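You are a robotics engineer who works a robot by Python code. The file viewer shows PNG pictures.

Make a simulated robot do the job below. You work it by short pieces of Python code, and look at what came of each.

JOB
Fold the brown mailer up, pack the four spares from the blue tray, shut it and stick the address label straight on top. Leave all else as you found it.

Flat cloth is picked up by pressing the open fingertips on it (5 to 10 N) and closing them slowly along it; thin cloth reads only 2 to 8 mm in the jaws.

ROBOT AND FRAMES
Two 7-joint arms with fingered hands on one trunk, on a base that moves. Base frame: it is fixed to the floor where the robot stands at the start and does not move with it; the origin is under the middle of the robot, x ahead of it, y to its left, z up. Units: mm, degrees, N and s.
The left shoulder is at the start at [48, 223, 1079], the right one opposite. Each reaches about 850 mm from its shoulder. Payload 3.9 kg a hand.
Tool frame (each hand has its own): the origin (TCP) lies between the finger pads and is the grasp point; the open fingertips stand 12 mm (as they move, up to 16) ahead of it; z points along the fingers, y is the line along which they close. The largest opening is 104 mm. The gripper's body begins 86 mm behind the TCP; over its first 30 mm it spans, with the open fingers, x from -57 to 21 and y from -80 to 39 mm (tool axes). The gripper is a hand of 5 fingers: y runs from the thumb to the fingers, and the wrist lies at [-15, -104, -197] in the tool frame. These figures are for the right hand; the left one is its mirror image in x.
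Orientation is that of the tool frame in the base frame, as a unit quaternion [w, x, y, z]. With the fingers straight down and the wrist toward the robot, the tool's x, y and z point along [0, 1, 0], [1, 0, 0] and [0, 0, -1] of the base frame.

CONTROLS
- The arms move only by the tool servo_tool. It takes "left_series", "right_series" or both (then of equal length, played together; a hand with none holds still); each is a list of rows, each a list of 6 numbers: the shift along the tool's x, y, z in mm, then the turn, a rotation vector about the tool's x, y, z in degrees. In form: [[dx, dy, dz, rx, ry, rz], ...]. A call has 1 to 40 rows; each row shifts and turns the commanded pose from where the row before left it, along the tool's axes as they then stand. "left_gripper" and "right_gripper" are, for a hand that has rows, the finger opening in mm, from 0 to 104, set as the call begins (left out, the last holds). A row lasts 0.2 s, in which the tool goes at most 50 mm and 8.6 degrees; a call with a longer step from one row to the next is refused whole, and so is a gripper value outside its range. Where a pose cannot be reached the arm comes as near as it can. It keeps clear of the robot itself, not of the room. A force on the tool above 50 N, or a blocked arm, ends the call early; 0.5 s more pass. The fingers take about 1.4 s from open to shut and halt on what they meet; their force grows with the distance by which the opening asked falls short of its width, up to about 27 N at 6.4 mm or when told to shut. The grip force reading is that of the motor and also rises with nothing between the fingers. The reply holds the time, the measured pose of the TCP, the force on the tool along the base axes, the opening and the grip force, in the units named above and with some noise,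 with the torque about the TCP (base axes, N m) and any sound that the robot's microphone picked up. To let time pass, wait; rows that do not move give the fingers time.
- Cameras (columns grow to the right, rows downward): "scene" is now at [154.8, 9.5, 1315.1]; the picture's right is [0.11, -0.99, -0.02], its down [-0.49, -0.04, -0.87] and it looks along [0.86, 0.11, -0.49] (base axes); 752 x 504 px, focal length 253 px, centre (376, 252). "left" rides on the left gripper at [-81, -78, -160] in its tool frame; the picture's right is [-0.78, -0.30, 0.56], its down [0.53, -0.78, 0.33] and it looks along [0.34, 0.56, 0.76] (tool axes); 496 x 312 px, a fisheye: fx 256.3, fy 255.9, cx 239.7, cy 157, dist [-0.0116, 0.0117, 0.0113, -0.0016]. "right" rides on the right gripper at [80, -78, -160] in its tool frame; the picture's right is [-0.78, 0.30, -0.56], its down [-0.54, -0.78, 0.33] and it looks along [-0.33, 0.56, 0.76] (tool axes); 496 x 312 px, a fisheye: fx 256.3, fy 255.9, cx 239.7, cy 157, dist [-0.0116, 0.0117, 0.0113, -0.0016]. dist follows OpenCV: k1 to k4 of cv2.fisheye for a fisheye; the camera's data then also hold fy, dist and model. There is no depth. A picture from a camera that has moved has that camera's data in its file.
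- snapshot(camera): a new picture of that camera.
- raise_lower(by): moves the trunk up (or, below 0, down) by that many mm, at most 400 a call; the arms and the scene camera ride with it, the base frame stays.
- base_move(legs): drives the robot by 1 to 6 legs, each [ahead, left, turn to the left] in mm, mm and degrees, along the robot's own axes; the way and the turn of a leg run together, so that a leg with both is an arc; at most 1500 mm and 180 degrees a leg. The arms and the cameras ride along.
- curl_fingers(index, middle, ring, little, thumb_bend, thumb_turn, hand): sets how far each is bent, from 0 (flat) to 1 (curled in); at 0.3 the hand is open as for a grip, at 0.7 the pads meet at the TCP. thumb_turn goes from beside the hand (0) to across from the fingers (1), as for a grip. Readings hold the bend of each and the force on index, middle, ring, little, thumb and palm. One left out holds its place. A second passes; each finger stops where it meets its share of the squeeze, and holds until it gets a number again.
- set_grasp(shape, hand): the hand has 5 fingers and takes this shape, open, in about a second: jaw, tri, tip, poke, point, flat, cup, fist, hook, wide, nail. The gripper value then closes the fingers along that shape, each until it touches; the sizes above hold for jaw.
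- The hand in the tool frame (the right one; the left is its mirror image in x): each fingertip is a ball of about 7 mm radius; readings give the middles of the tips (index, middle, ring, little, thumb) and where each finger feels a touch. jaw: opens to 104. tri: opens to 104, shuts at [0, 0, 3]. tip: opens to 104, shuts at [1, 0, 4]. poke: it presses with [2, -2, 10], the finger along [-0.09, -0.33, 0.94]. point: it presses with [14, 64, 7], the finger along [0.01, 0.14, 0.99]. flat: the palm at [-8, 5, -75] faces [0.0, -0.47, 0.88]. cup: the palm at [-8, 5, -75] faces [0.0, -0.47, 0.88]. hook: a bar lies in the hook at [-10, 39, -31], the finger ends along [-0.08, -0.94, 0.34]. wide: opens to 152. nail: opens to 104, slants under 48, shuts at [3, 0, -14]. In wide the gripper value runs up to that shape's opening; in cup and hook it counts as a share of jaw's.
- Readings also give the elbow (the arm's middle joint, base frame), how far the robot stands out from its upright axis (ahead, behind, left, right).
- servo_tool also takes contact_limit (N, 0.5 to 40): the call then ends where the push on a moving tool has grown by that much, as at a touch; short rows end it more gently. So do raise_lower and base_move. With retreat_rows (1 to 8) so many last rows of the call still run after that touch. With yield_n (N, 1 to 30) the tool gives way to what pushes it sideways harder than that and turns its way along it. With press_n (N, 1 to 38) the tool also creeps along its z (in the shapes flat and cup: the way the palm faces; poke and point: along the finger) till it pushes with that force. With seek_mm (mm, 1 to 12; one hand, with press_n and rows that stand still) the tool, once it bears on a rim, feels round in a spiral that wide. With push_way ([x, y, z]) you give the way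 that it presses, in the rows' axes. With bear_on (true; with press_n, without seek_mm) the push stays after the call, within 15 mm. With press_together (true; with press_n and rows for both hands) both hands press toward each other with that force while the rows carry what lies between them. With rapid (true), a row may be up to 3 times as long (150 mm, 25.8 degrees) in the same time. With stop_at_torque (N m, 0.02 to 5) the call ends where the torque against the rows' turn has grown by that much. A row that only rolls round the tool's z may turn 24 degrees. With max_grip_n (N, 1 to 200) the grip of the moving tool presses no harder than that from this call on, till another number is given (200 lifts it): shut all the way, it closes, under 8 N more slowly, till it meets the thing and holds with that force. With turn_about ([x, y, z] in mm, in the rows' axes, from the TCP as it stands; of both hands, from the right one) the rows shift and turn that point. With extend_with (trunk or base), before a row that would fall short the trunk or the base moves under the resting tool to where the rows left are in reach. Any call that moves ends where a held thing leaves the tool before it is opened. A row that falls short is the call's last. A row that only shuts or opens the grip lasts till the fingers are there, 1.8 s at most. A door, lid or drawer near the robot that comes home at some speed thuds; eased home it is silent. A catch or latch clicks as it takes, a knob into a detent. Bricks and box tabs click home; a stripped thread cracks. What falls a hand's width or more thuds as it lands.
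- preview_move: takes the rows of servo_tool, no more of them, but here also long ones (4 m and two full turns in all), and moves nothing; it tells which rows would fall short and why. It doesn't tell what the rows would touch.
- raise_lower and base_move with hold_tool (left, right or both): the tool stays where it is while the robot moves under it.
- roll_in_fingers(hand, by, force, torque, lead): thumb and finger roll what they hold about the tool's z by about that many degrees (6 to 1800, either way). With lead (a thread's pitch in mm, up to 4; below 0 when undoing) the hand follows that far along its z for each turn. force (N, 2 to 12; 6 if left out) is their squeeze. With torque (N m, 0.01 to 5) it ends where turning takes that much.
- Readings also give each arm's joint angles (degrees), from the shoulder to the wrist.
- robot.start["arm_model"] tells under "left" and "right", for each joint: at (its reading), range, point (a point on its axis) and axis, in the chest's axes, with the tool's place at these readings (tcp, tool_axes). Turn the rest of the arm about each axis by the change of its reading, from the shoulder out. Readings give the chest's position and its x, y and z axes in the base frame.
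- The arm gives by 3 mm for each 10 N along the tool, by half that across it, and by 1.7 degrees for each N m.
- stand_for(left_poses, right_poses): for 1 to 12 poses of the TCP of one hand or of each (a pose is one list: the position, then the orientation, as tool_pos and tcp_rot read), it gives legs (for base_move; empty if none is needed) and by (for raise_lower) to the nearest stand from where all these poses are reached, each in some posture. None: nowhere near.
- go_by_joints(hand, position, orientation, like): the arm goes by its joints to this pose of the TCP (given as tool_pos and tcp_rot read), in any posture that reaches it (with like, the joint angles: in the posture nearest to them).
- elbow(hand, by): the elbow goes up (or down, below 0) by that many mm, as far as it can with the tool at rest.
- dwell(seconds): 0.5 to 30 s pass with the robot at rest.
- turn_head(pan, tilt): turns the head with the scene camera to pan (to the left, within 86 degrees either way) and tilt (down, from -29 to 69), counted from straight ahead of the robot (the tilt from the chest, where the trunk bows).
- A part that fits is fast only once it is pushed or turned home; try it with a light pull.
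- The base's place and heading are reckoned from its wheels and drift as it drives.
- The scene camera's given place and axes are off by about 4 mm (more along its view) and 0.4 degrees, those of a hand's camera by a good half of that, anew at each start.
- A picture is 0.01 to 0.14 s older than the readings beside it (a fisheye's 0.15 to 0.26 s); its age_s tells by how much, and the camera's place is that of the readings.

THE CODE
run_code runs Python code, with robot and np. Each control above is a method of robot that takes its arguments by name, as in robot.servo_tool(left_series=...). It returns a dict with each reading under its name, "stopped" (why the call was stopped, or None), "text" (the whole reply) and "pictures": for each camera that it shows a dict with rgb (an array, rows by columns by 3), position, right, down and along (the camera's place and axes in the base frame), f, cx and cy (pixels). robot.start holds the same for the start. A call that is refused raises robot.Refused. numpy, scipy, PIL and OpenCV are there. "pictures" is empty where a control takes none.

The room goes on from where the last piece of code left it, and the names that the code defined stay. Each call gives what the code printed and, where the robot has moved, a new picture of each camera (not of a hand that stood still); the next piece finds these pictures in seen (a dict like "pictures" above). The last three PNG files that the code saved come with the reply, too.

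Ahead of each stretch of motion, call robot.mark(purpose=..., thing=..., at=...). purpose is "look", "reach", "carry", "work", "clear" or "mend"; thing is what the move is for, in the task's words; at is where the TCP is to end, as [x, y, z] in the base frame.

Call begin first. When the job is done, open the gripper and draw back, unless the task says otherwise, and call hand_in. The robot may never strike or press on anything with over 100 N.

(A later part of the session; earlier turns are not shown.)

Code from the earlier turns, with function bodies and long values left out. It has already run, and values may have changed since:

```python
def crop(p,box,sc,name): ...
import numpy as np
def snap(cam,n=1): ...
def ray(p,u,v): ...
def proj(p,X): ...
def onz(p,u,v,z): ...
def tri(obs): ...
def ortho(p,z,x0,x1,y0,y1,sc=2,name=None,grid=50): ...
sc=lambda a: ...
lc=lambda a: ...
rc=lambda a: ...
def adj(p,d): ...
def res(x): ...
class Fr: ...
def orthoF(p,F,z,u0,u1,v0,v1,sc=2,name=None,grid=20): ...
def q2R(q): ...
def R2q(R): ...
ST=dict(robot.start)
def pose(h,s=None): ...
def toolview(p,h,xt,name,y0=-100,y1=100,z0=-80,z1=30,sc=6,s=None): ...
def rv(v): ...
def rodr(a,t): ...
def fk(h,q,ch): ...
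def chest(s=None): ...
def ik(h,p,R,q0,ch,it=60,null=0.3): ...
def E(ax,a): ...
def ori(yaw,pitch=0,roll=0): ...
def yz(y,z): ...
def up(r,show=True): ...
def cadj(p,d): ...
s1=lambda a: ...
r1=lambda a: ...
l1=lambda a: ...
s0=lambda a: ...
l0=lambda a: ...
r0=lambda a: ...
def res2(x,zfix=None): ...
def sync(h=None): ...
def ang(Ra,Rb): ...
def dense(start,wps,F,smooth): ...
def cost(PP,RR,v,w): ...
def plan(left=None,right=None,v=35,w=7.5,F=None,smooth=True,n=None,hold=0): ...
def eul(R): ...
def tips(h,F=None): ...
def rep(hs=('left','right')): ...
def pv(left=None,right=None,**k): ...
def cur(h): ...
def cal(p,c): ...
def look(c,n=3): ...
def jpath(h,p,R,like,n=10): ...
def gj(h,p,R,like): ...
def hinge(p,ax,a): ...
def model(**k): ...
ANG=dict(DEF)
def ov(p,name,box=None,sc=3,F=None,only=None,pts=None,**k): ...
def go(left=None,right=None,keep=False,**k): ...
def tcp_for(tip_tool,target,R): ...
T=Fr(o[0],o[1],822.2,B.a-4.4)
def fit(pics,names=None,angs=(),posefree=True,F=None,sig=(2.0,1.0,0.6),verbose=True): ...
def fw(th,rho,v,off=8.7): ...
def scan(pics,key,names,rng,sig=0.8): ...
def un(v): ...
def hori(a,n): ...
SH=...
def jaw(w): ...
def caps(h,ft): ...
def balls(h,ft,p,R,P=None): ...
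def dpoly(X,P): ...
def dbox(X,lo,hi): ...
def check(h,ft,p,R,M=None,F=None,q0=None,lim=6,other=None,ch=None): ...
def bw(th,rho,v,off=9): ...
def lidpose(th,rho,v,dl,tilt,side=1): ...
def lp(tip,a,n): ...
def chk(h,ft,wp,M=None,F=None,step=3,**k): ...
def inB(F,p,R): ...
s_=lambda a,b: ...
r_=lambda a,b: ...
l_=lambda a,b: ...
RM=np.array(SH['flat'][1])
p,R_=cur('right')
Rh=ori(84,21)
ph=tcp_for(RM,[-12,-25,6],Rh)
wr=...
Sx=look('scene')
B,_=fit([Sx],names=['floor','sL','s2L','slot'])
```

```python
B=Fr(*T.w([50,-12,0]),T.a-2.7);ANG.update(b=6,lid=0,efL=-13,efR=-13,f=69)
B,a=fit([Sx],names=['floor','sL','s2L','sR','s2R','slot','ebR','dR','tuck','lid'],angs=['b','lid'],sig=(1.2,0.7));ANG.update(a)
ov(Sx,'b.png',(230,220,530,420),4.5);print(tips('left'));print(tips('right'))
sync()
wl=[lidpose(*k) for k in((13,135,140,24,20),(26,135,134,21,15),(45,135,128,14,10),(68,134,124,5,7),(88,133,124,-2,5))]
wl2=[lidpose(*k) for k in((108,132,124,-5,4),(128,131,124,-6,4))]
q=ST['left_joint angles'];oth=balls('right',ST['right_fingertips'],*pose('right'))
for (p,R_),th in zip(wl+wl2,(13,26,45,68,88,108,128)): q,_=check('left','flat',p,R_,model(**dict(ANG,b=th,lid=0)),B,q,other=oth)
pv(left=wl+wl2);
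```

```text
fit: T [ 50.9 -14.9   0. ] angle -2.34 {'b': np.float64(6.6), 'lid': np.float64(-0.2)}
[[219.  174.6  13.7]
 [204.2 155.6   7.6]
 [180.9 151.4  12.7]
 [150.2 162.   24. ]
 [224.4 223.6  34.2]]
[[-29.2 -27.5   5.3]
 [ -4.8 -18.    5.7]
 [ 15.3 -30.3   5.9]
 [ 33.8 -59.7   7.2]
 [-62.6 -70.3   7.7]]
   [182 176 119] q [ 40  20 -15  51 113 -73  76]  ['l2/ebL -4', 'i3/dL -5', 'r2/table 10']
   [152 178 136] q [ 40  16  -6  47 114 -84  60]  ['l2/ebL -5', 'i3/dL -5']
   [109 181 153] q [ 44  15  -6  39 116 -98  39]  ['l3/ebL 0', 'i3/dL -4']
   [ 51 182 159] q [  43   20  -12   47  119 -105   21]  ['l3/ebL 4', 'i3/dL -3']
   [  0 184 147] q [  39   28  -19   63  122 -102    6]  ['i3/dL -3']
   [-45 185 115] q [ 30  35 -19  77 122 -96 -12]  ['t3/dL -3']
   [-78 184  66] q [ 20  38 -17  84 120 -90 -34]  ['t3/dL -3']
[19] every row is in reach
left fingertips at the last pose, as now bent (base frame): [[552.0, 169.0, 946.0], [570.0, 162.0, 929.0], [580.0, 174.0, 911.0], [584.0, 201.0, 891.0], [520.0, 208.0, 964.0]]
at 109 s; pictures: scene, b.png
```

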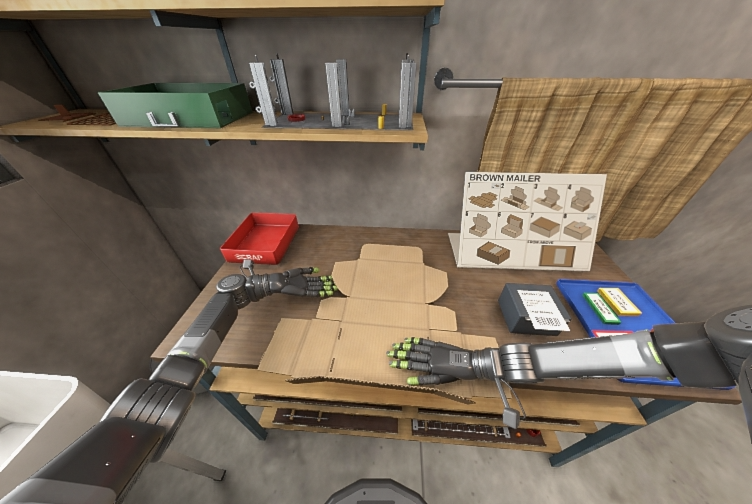

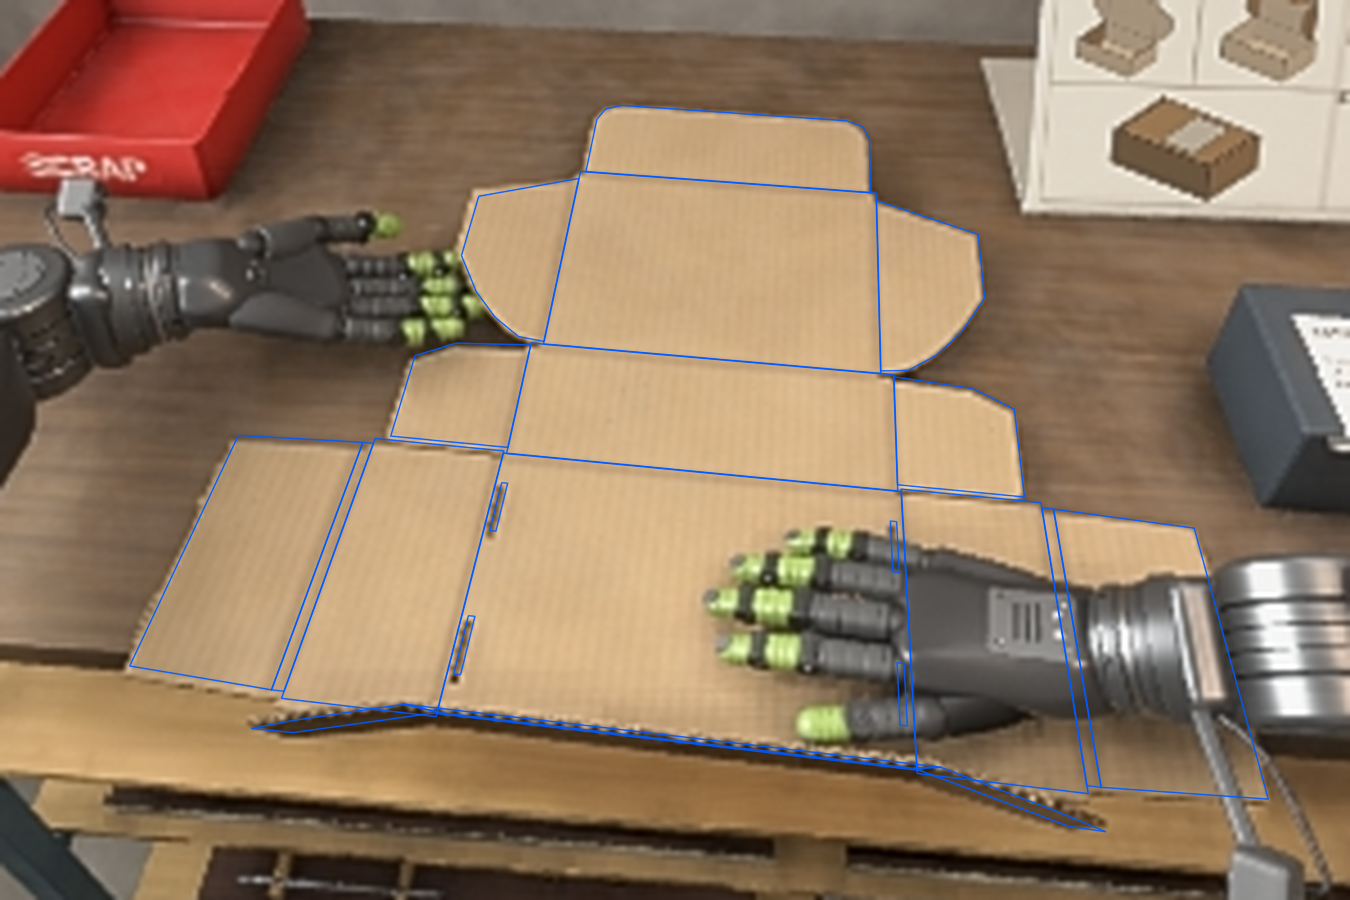

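```python
def lidpose(th,rho,v,dl,tilt,ro=0,side=1):
    t=np.radians(th);rad=np.array([np.cos(t),0,np.sin(t)]);nin=np.array([-np.sin(t),0,np.cos(t)]);t2=np.radians(th+ro)
    a=np.cos(np.radians(tilt))*(np.array([0,-side,0])*np.cos(np.radians(dl))+rad*np.sin(np.radians(dl)))-nin*np.sin(np.radians(tilt))
    R=hori(a,[-np.sin(t2),0,np.cos(t2)]);return tcp_for(np.array(SH['flat'][1])*[-side,1,1],bw(th,rho,v*side,12),R),R
ks=((11,138,146,26,19,10),(20,146,136,23,15,9),(32,146,130,19,11,6),(47,144,126,14,8,4))
wl=[lidpose(*k) for k in ks];q=ST['left_joint angles']
for (p,R_),k in zip(wl,ks): q,_=check('left','flat',p,R_,model(**dict(ANG,b=k[0],lid=0)),B,q)
robot.mark(purpose='work',thing='brown mailer, fold the back wall up',at=[float(a) for a in B.w(wl[-1][0])])
go(left=wl,v=14,hold=1)
print(tips('left'),tips('right')[1],ST['right_finger forces'])
Sx=look('scene');ANG.update(b=42,lid=3);B_,a=fit([Sx],names=['b','ebR','dR','tuck','lid'],angs=['b','lid'],posefree=False);ANG.update(a)
ov(Sx,'b.png',(230,180,530,420),4.5)
```

```text
[175 177 110] q [ 40  19 -14  49 113 -74  66]  ['l3/ebL 1', 'i3/dL -6', 'r2/table 1']
   [165 175 124] q [ 43  15  -7  41 112 -83  54]  ['i3/dL -5', 'l1/table 12']
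   [142 178 140] q [ 47  14  -4  33 112 -94  42]  ['i3/dL -3', 'wj/table 10']
   [108 181 153] q [  49   14   -5   30  114 -103   30]  ['i3/dL -2']
t 111.2 stopped: None
  ! left_touch: [[-12.1, 90.8, -17.5], -, -, -, -]
  ! right_touch: [[13.4, 94.0, -21.1], [-11.1, 103.6, -16.3], [-32.9, 94.0, -19.5], -, -]
left tcp [107.3 179.5 154.3] ypr [ 111.5 -147.   -49.4] err [-1.2 -1.3  1.3] 0.5 F [ 2.2  1.9 -0.6] w 95.7 ff [2.5, 0.1, 0.0, 0.0, 0.0, 0.1]
   idx [188.6 140.5 118.3] mid [182.9 125.3  98.8] thumb [188.2 188.8 138.7] q [ 48  18 -15  35 125 -99  30]
[[188.6 140.5 118.3]
 [182.9 125.3  98.8]
 [164.4 127.   82.3]
 [140.4 145.6  66.2]
 [188.2 188.8 138.7]] [ -4.4 -20.4   5. ] [6.8, 8.8, 5.8, 0.0, 0.0, 0.1]
fit: T [ 50.9 -14.9   0. ] angle -2.34 {'b': np.float64(56.5), 'lid': np.float64(-12.3)}
at 111 s; pictures: scene, right, left, b.png
```

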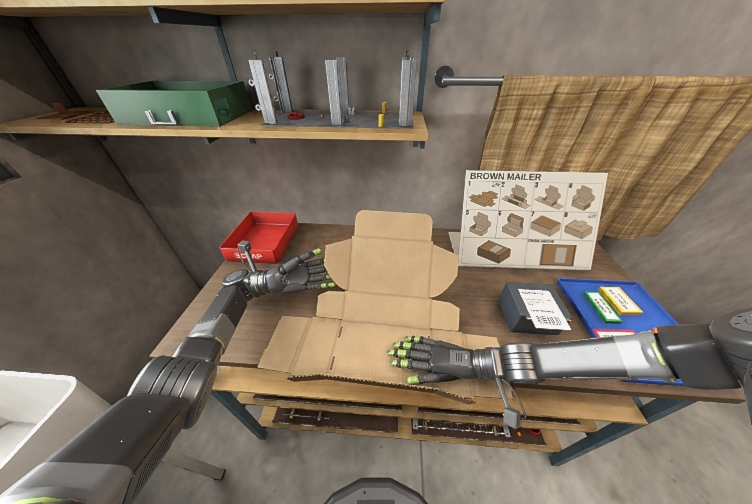

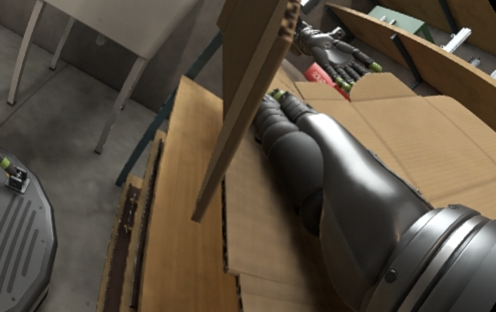

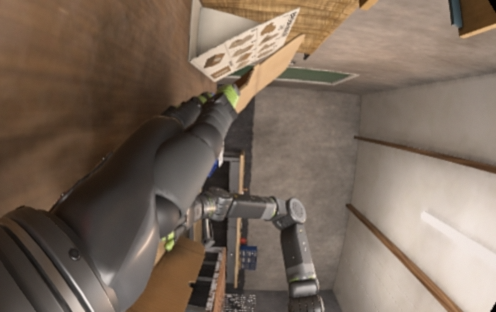

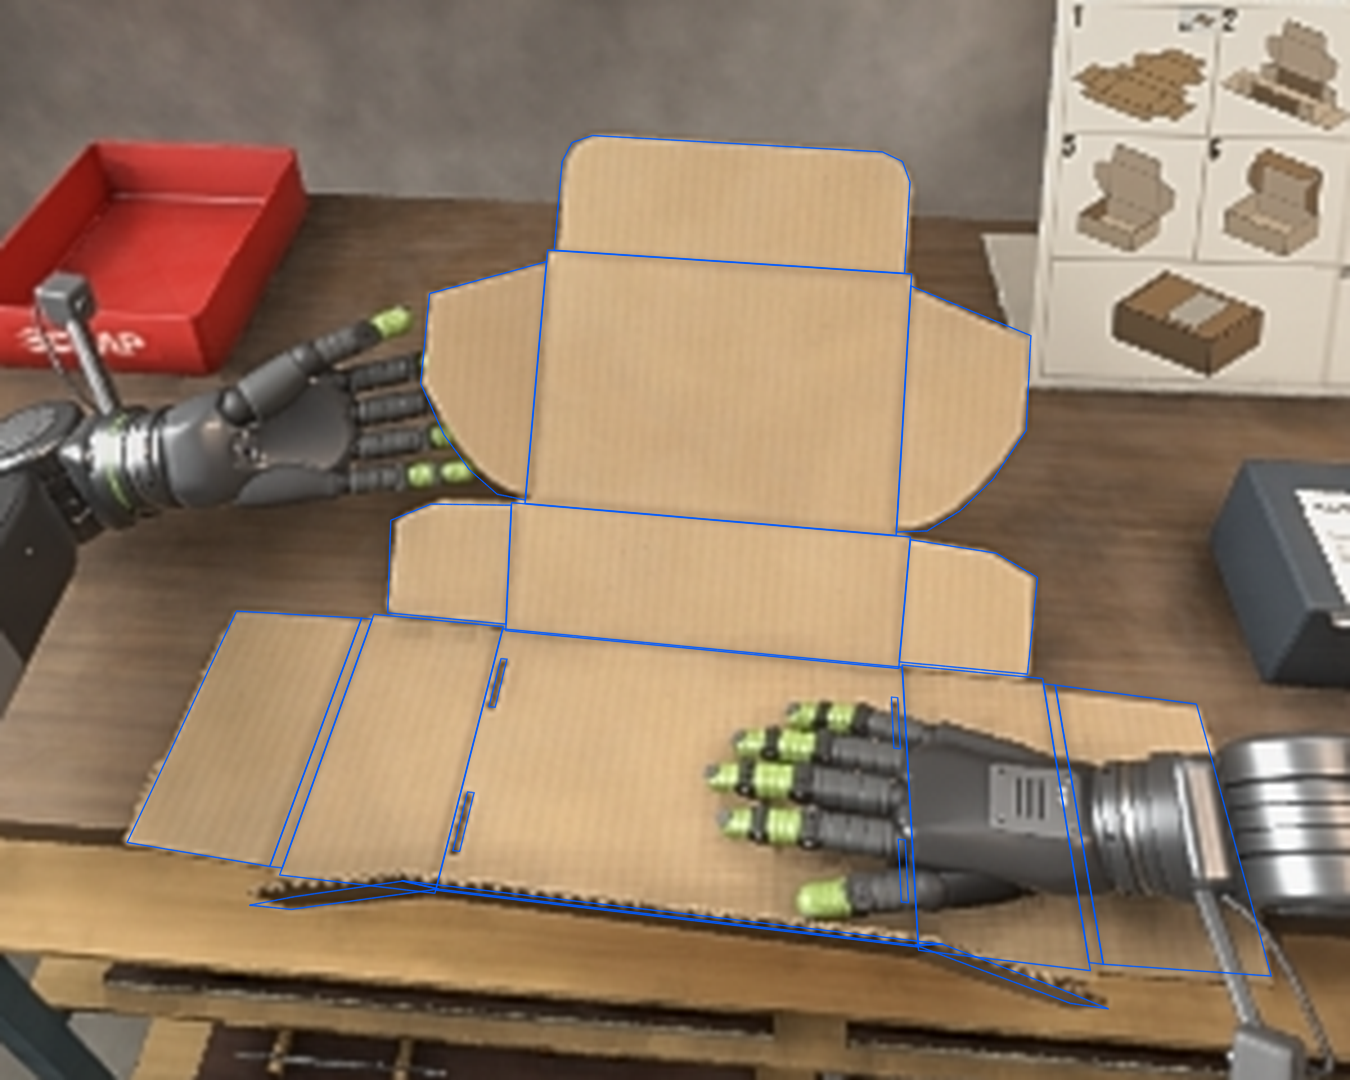

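```python
ks=((66,142,124,6,7,2),(86,140,124,-1,6,0),(104,138,124,-4,6,0),(118,137,124,-6,6,0))
wl=[lidpose(*k) for k in ks]
go(left=wl,v=20,hold=1)
print(tips('left'),tips('right')[1],ST['right_finger forces'])
Sx=look('scene');Rx=look('right');ANG.update(lid=0);ANG['b']=scan([Sx],'b',['dR','tuck','lid','dL'],np.arange(100,140,1.))
ov(Sx,'b.png',(200,120,560,420),3.5);ov(Rx,'a.png',only=['b','ebR','dR'])
```

```text
t 114.8 stopped: None
  ! left_touch: [-, -, -, -, [-40.9, 50.6, -41.4]]
  ! right_touch: [[11.9, 95.4, -20.6], [-10.3, 104.6, -17.4], [-32.8, 96.8, -19.5], [-55.1, 73.8, -31.1], [39.5, 52.1, -40.5]]
left tcp [-63.1 182.4  96.7] ypr [-77.8  35.3 -62. ] err [ 2.4  1.1 -0.5] 0.7 F [ 1.3 -0.5  0.2] w 0.0 ff [0.1, 0.0, 0.0, 0.1, 0.8, 0.1]
   idx [  9.7 132.3 142.7] mid [ 24.  124.5 125. ] thumb [-17.8 173.6 166.4] q [ 22  30  -7  84 115 -98 -17]
[[  9.7 132.3 142.7]
 [ 24.  124.5 125. ]
 [ 31.4 135.9 103.1]
 [ 33.8 161.7  82.6]
 [-17.8 173.6 166.4]] [ -3.8 -18.5   5.3] [3.8, 8.5, 5.3, 0.5, 1.4, 0.0]
b [(123.0, 143), (116.0, 125), (124.0, 117), (125.0, 107)] median 43
at 115 s; pictures: scene, left, b.png, a.png
```

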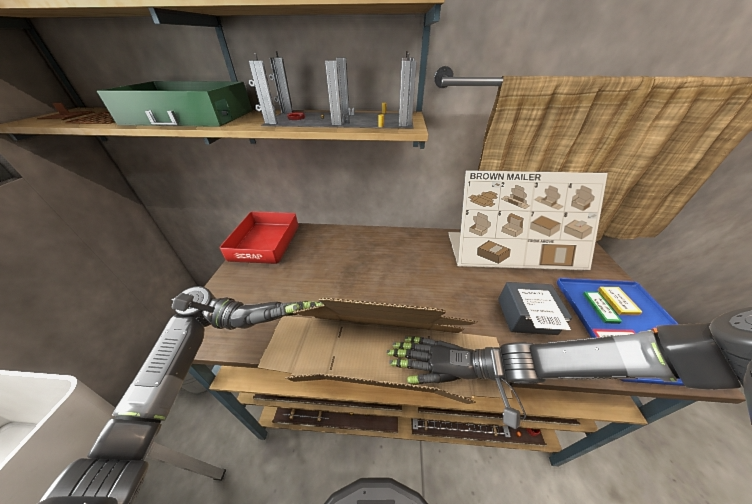

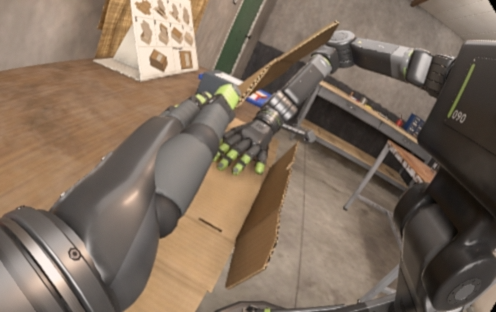

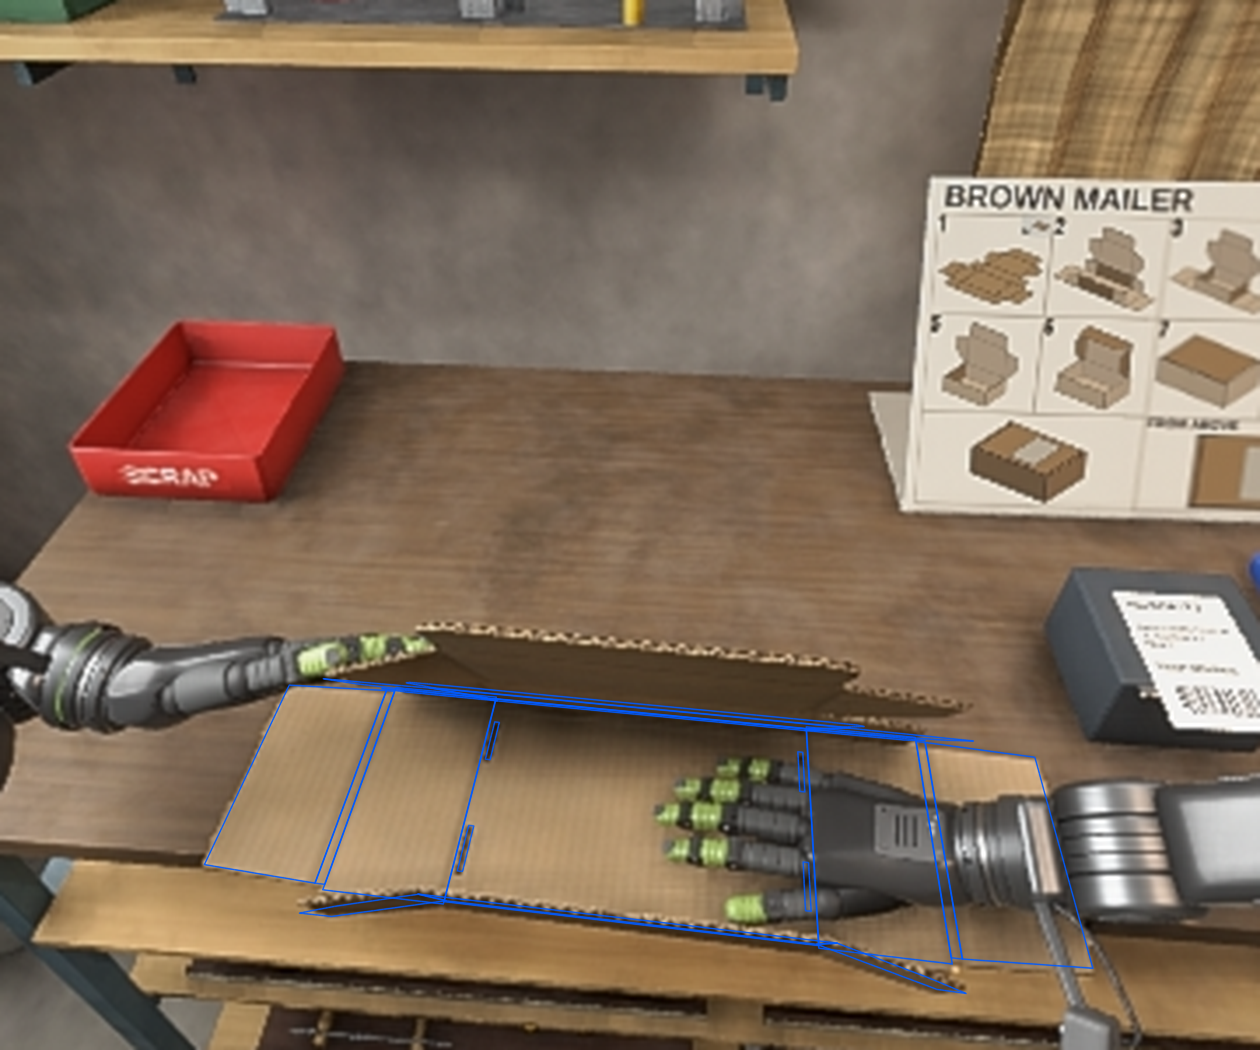

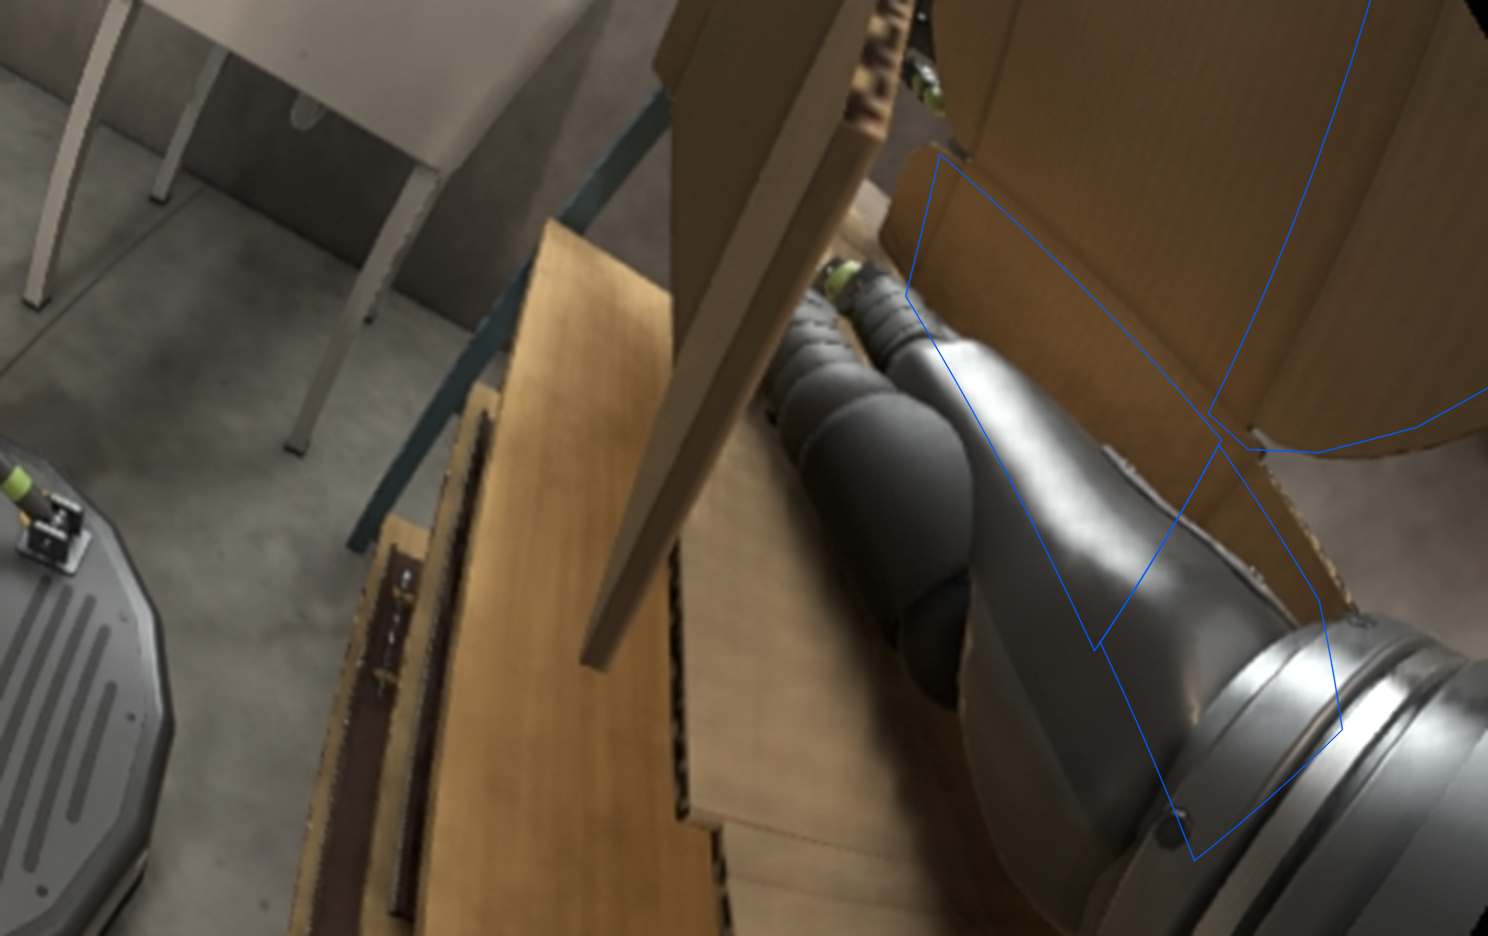

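```python
wl=[lidpose(*k) for k in((126,136,124,-6,6,0),(135,136,124,-6,6,0))]
go(left=wl,v=12,hold=2)
print(ST['right_finger forces'],ST.get('right_touch'))
Rx=look('right');ANG['b']=scan([Rx],'b',['b','lid','dR'],np.arange(110,140,1.));ov(Rx,'a.png',only=['b','ebR','dR'])
```

```text
t 117.5 stopped: None
  ! left_mean force: [0.43, 0.03, 0.56]
  ! left_touch: [-, -, -, -, [-38.4, 51.5, -43.0]]
  ! right_mean force: [0.78, -1.32, 19.71]
  ! right_touch: [[12.0, 93.8, -19.9], [-10.7, 104.0, -14.8], [-32.3, 95.9, -18.0], -, -]
left tcp [-88.2 182.1  50.8] ypr [-81.4  40.5 -44.6] err [-0.8  0.8 -0.1] 0.1 F [ 0.5 -0.1  1. ] w 0.0 ff [0.1, 0.0, 0.0, 0.0, 0.6, 0.0]
   idx [-32.3 132.6 116.7] mid [-13.1 124.9 104.1] thumb [-64.3 172.4 131.5] q [ 13  29  -3  88 111 -97 -38]
[4.4, 9.5, 6.0, 0.0, 0.0, 0.0] [[12.0, 93.8, -19.9], [-10.7, 104.0, -14.8], [-32.3, 95.9, -18.0], None, None]
b [(134.0, 53), (135.0, 52), (136.0, 48), (131.0, 47)] median 26
at 118 s; pictures: scene, right, left, a.png
```

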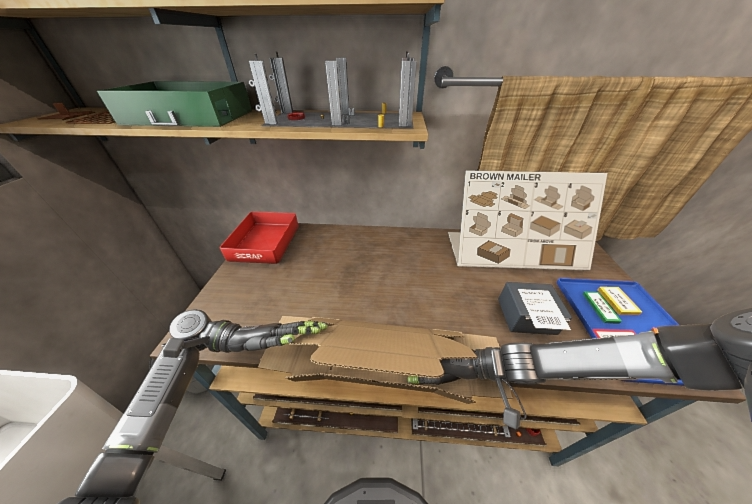

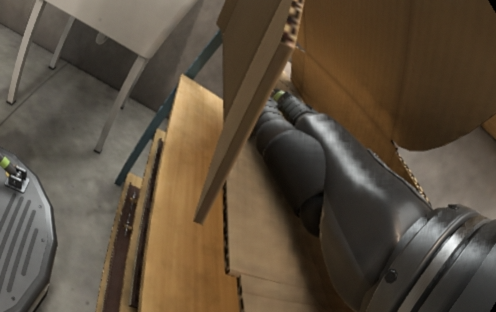

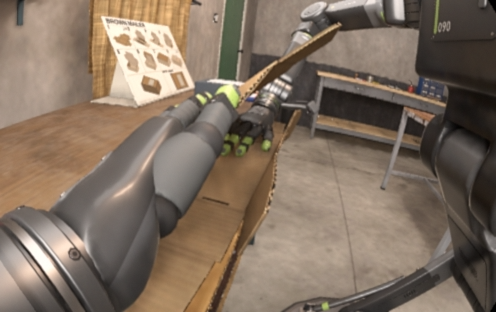

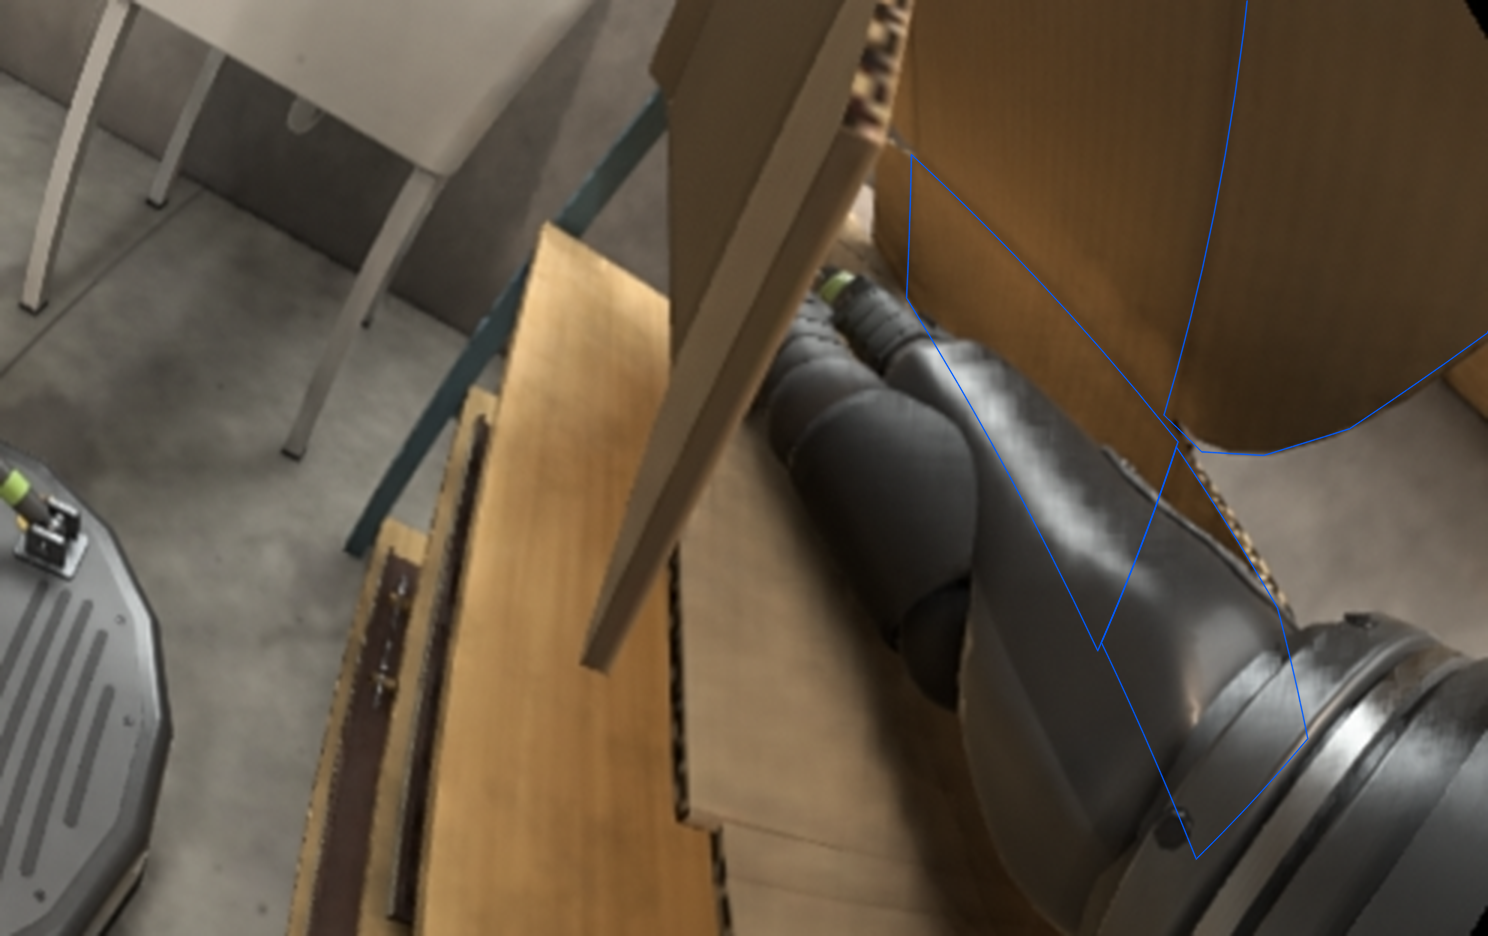

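```python
ks=((115,136,128,-8,4,0),(92,134,132,-12,4,0),(70,128,138,-18,6,0),(54,118,150,-22,12,0),(50,96,200,-28,16,0))
wl=[lidpose(*k) for k in ks];q=ST['left_joint angles']
for (p,R_),k in zip(wl,ks): q,_=check('left','flat',p,R_,model(**dict(ANG,b=max(k[0],55))),B,q)
r=pv(left=wl)
if 'fall short' not in r['text']:
    robot.mark(purpose='reach',thing='brown mailer, back left ear',at=[float(a) for a in B.w(wl[-1][0])])
    go(left=wl,v=26,hold=1)
    Sx=look('scene');Lx=look('left');ANG['b']=scan([Sx],'b',['dR','tuck','lid'],np.arange(35,80,1.))
    B_,a=fit([Sx,Lx],names=['b','ebR','dR','tuck','lid','dL','ebL'],angs=['b','lid','dL'],posefree=False,sig=(1,.6));ANG.update(a)
    ov(Sx,'b.png',(230,160,530,420),4.5);ov(Lx,'a.png')
```

```text
[-59 188 107] q [ 26  36 -15  83 119 -94 -15]  ['t3/dL -6']
   [ -6 190 153] q [ 42  36 -27  70 123 -97   6]  ['t3/dL -6']
   [ 55 191 172] q [  59   29  -39   46  122 -105   20]  ['t3/dL -4']
   [ 93 192 167] q [  70   20  -44   21  116 -112   23]  ['t3/dL -1']
   [ 89 232 151] q [  78   17  -48    2  106 -115   13] miss 4/3 []
[13] left hand would fall short: row 13 (row 13: joint 6 at its end (1 is at the shoulder); short by 16.0 mm and 2.0 degrees; the last pose is in reach with the trunk moved by -150.0 mm; with extend_with the robot looks for a place from which the rows are in reach)
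left fingertips at the last pose, as now bent (base frame): [[717.0, 249.0, 910.0], [707.0, 250.0, 888.0], [691.0, 267.0, 879.0], [674.0, 296.0, 879.0], [728.0, 272.0, 956.0]]
at 118 s; pictures: scene
```

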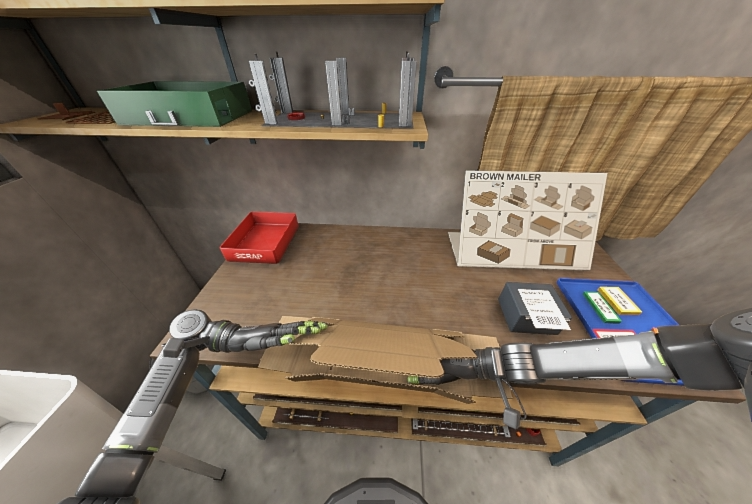

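```python
def ear_tip(th,ph,r,rho,side=1,back=1,off=9):
    t=np.radians(th);f=np.radians(ph);rad=np.array([back*np.cos(t),0,np.sin(t)]);nin=np.array([-back*np.sin(t),0,np.cos(t)]);vh=np.array([0,side,0.])
    return np.array([back*76,side*115,-1.])+rho*rad+r*(np.cos(f)*vh+np.sin(f)*nin)+off*(np.sin(f)*vh-np.cos(f)*nin),rad,nin
def earB(th,ph,r,rho,a,side=1,off=9):
    tip,rad,nin=ear_tip(th,ph,r,rho,side,1,off);R=hori(np.array(a)*[1,side,1],nin);return tcp_for(np.array(SH['flat'][1])*[-side,1,1],tip,R),R
KE=[(55,0,88,52,(.1,-.85,-.5),1,22),(55,0,54,42,(.05,-.85,-.52),1,16),(78,8,52,40,(0,-.84,-.54),1,9),(90,25,52,38,(0,-.83,-.55),1,9),(84,50,52,38,(.02,-.83,-.55),1,9),(68,75,52,38,(.04,-.83,-.55),1,9),(52,100,52,38,(.06,-.82,-.56),1,9),(42,128,54,38,(.08,-.8,-.58),1,9),(34,155,54,38,(.1,-.78,-.62),1,9),(29,170,54,38,(.1,-.76,-.64),1,9)]
ks=((115,136,128,-8,4,0),(92,134,132,-12,4,0),(70,128,138,-14,10,0),(53,118,150,-12,20,0))
wl=[lidpose(*k) for k in ks]+[earB(52,0,88,85,(.05,-.87,-.48),1,22)];q=ST['left_joint angles']
for (p,R_),th in zip(wl,(115,92,70,55,55)): q,_=check('left','flat',p,R_,model(**dict(ANG,b=th)),B,q)
print();we=[earB(*k) for k in KE];oth=balls('right',ST['right_fingertips'],*pose('right'))
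for (p,R_),k in zip(we,KE): q,_=check('left','flat',p,R_,model(**dict(ANG,b=k[0],ebL=k[1])),B,q,other=oth)
pv(left=wl+we);
```

```text
[-59 188 107] q [ 26  36 -15  83 119 -94 -15]  ['t3/dL -6']
   [ -6 190 153] q [ 42  36 -27  70 123 -97   6]  ['t3/dL -6']
   [ 50 186 169] q [ 52  31 -33  55 123 -99  23]  ['i3/dL -1']
   [ 85 182 161] q [ 53  30 -33  52 119 -94  38]  ['i3/dL 3']
   [ 79 232 133] q [  63   29  -41   33  115 -106   26]  []

   [ 51 228 106] q [ 53  35 -40  50 117 -98  28]  ['l3/table 10']
   [ 43 197 103] q [ 53  35 -43  55 117 -96  30]  ['i3/ebL 2', 'l3/table 7']
   [  5 211  95] q [ 53  39 -47  63 117 -97  13]  ['i3/ebL -3']
   [-22 217  83] q [ 51  44 -49  71 117 -94   5]  ['i3/ebL -3']
   [-38 201  91] q [ 48  47 -48  79 119 -89  13]  ['i3/ebL -4']
   [-33 171 119] q [ 47  47 -47  84 121 -85  30]  ['i3/ebL -3']
   [-11 137 143] q [ 47  44 -45  86 120 -82  49]  ['i3/ebL 1']
   [ 13 102 150] q [ 48  40 -45  86 116 -78  63]  ['m3/ebL 1']
   [ 40  74 142] q [ 49  36 -46  84 111 -75  73]  ['m3/ebL 1']
   [ 57  63 133] q [ 50  33 -46  82 108 -74  78]  ['m3/ebL 1']
[27] every row is in reach
left fingertips at the last pose, as now bent (base frame): [[686.0, 111.0, 875.0], [670.0, 111.0, 856.0], [647.0, 121.0, 853.0], [622.0, 141.0, 862.0], [699.0, 134.0, 921.0]]
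at 118 s; pictures: scene
```

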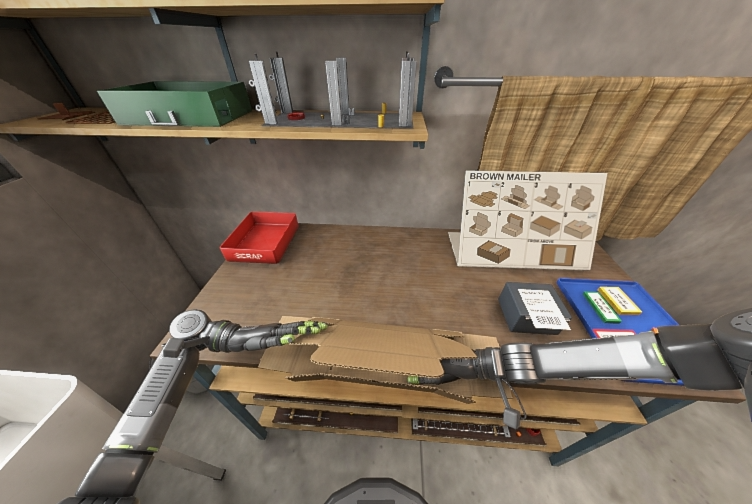

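```python
robot.mark(purpose='reach',thing='brown mailer, back left ear',at=[float(a) for a in B.w(wl[-1][0])])
go(left=wl,v=26,hold=1)
Sx=look('scene');Lx=look('left');ANG['b']=scan([Sx],'b',['dR','tuck','lid'],np.arange(35,80,1.))
B_,a=fit([Sx,Lx],names=['b','ebR','dR','tuck','lid','dL','ebL'],angs=['b','lid','dL'],posefree=False,sig=(1,.6));ANG.update(a)
ov(Sx,'b.png',(230,160,530,420),4.5);ov(Lx,'a.png')
```

```text
t 121.9 stopped: None
  ! right_touch: [[11.6, 93.7, -19.5], [-11.3, 104.0, -15.6], [-33.6, 95.8, -19.0], -, -]
left tcp [ 76.6 230.7 132.4] ypr [ 57.  -94.4 -47.4] err [-2.5 -1.6 -0.7] 0.3 F [ 0.9  0.3 -1.6] w 0.0 ff [0.0, 0.0, 0.1, 0.1, 0.1, 0.0]
   idx [152.7 201.   75.4] mid [143.9 200.9  52.9] thumb [160.5 226.8 121.3] q [  59   27  -28   36  104 -109   28]
b [(57.0, 111), (58.0, 110), (56.0, 108), (59.0, 107)] median 41
fit: T [ 50.9 -14.9   0. ] angle -2.34 {'b': np.float64(56.6), 'lid': np.float64(3.5), 'dL': np.float64(7.3)}
at 122 s; pictures: scene, right, left, b.png, a.png
```

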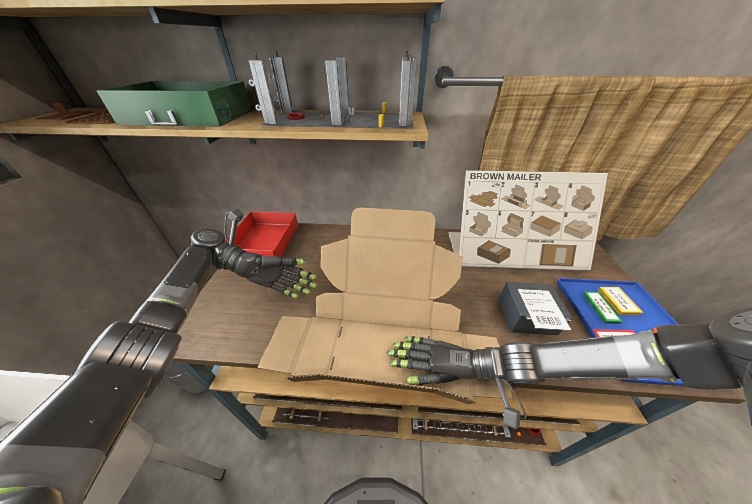

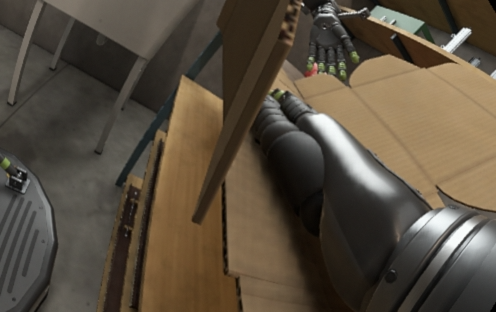

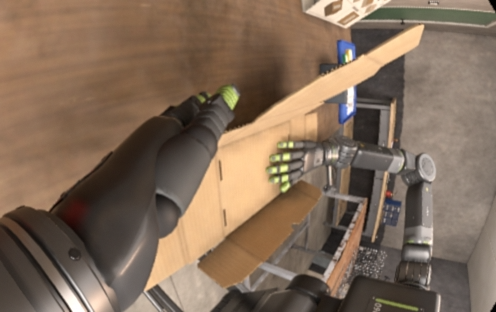

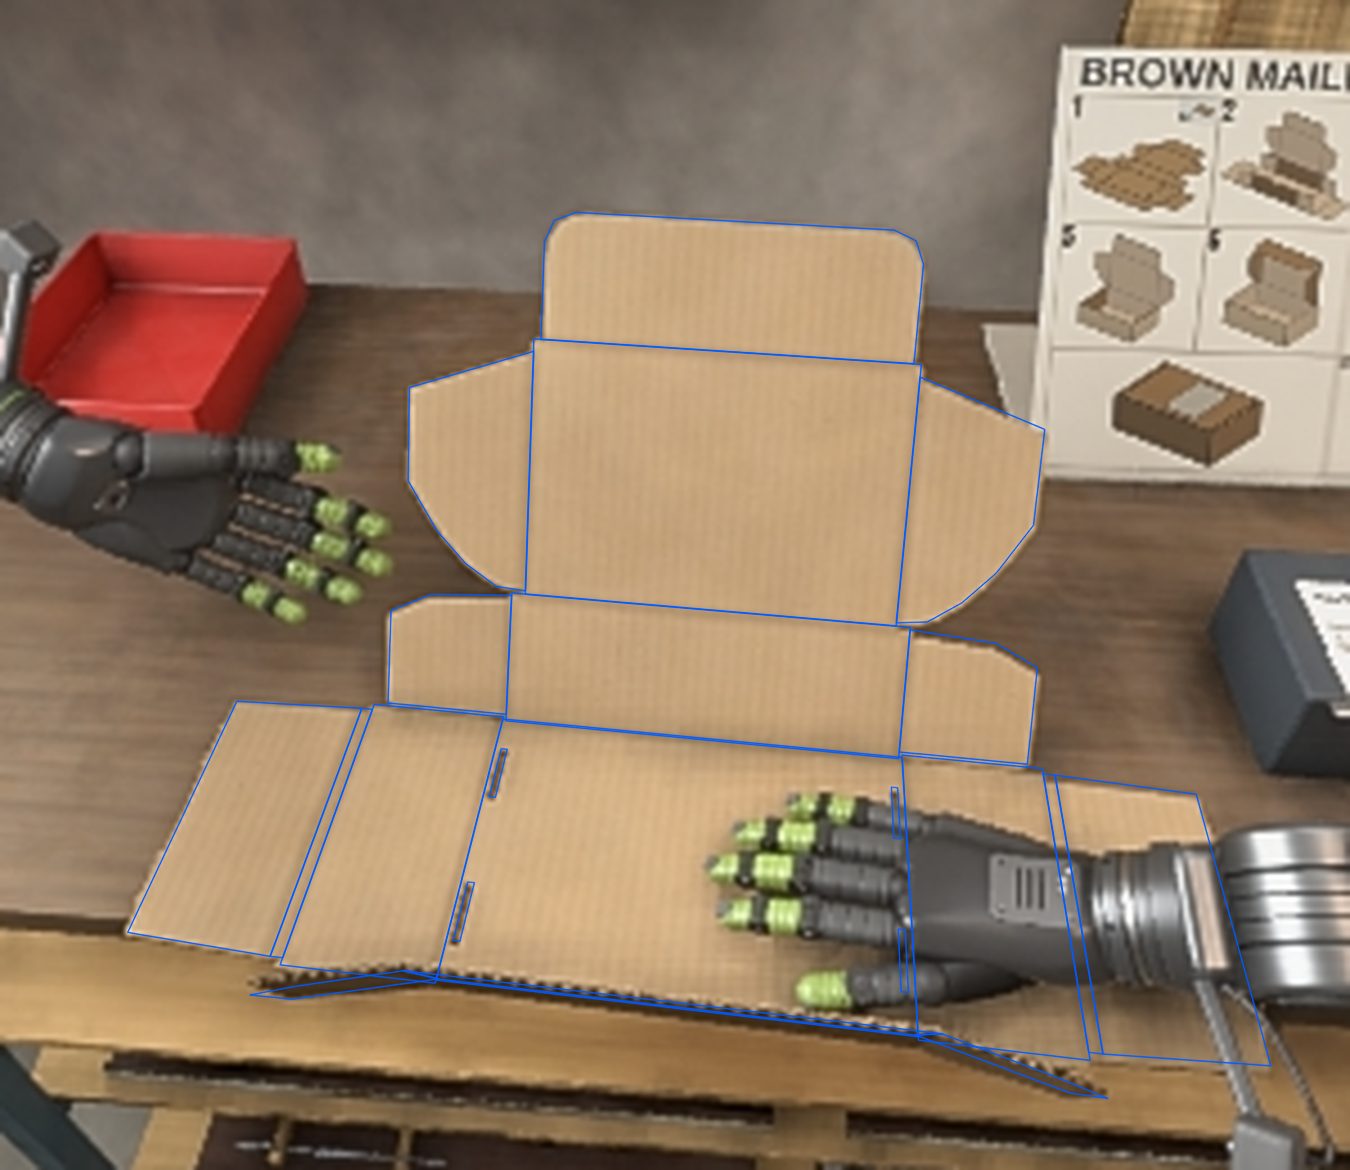

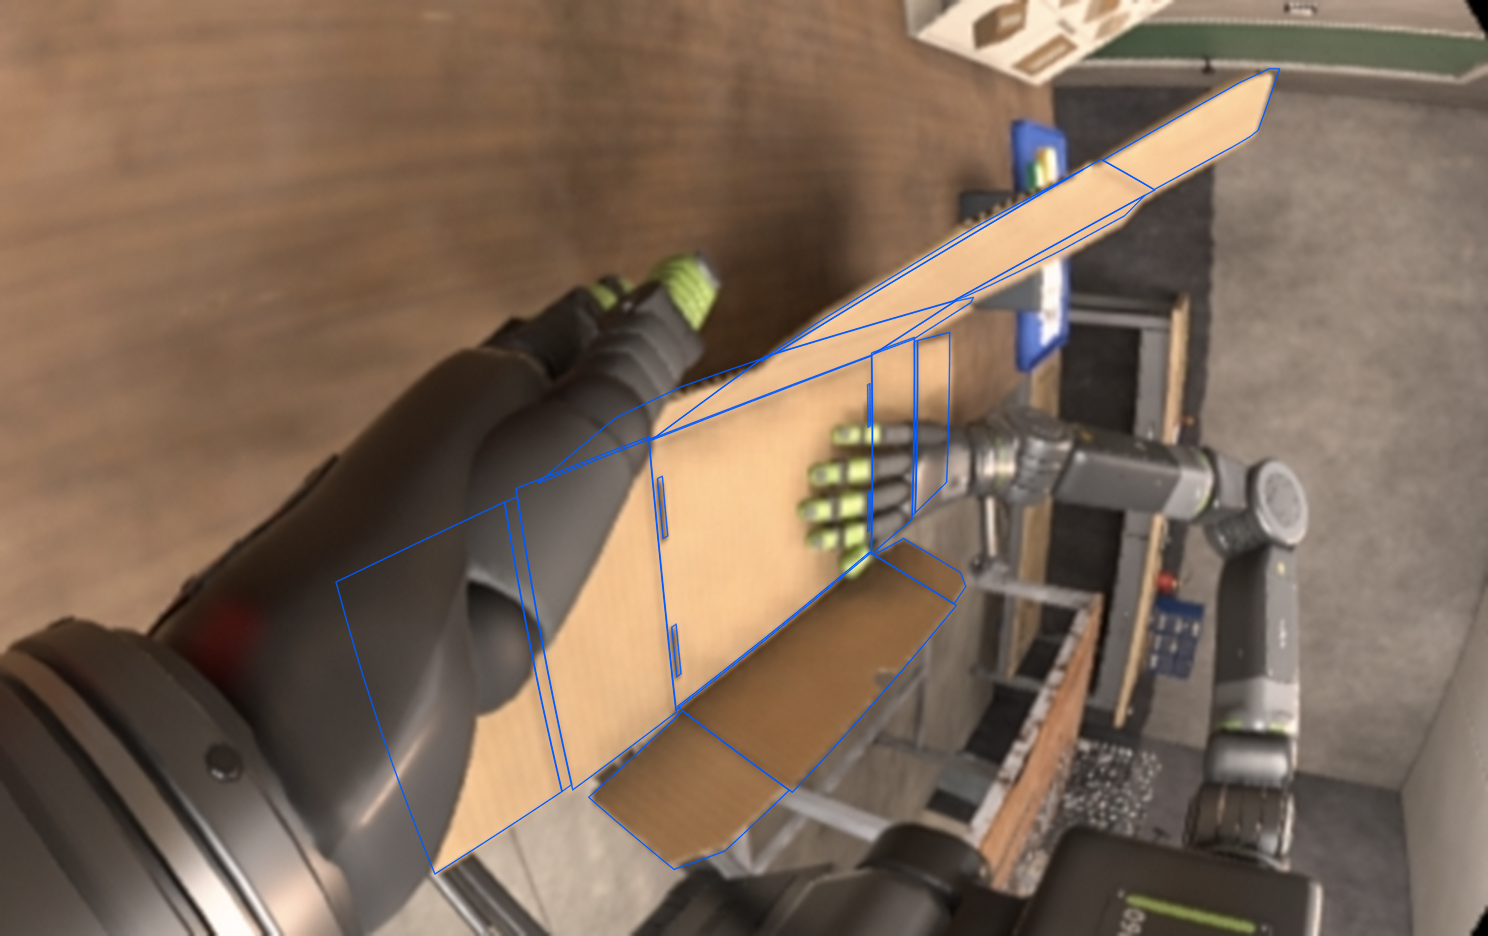

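```python
robot.mark(purpose='work',thing='brown mailer, fold the back left ear in',at=[float(a) for a in B.w(we[-1][0])])
go(left=we[:6],v=16,hold=1)
print(tips('left'))
Sx=look('scene');Lx=look('left');Rx=look('right')
ANG['b']=scan([Sx],'b',['dR','tuck','lid'],np.arange(45,110,1.))
ANG['ebL']=scan([Sx,Rx],'ebL',['ebL'],np.arange(0,120,2.))
ov(Sx,'b.png',(230,160,530,420),4.5);ov(Rx,'a.png',(220,0,420,150),6)
```

```text
t 125.4 stopped: None
  ! left_touch: [[-13.6, 96.5, -18.9], -, -, -, -]
  ! right_touch: [[11.8, 94.2, -21.3], [-10.5, 104.4, -16.4], [-32.4, 96.4, -19.1], -, -]
left tcp [-31.2 171.2 121.1] ypr [ 31.9 -73.3 -52.3] err [2.1 0.4 2.6] 0.5 F [ 1.4  1.5 -0.8] w 96.2 ff [1.1, 0.0, 0.0, 0.0, 0.1, 0.1]
   idx [ 50.6 135.6  78.9] mid [ 47.4 138.9  53.3] thumb [ 51.5 154.6 128.2] q [ 37  37 -25  84 107 -98  36]
[[ 50.6 135.6  78.9]
 [ 47.4 138.9  53.3]
 [ 37.4 157.4  42.2]
 [ 24.7 187.7  39.8]
 [ 51.5 154.6 128.2]]
b [(71.0, 99), (72.0, 97), (73.0, 94), (70.0, 87)] median 11
ebL [(74.0, 31), (76.0, 28), (94.0, 28), (72.0, 27)] median 21
at 125 s; pictures: scene, right, left, b.png, a.png
```

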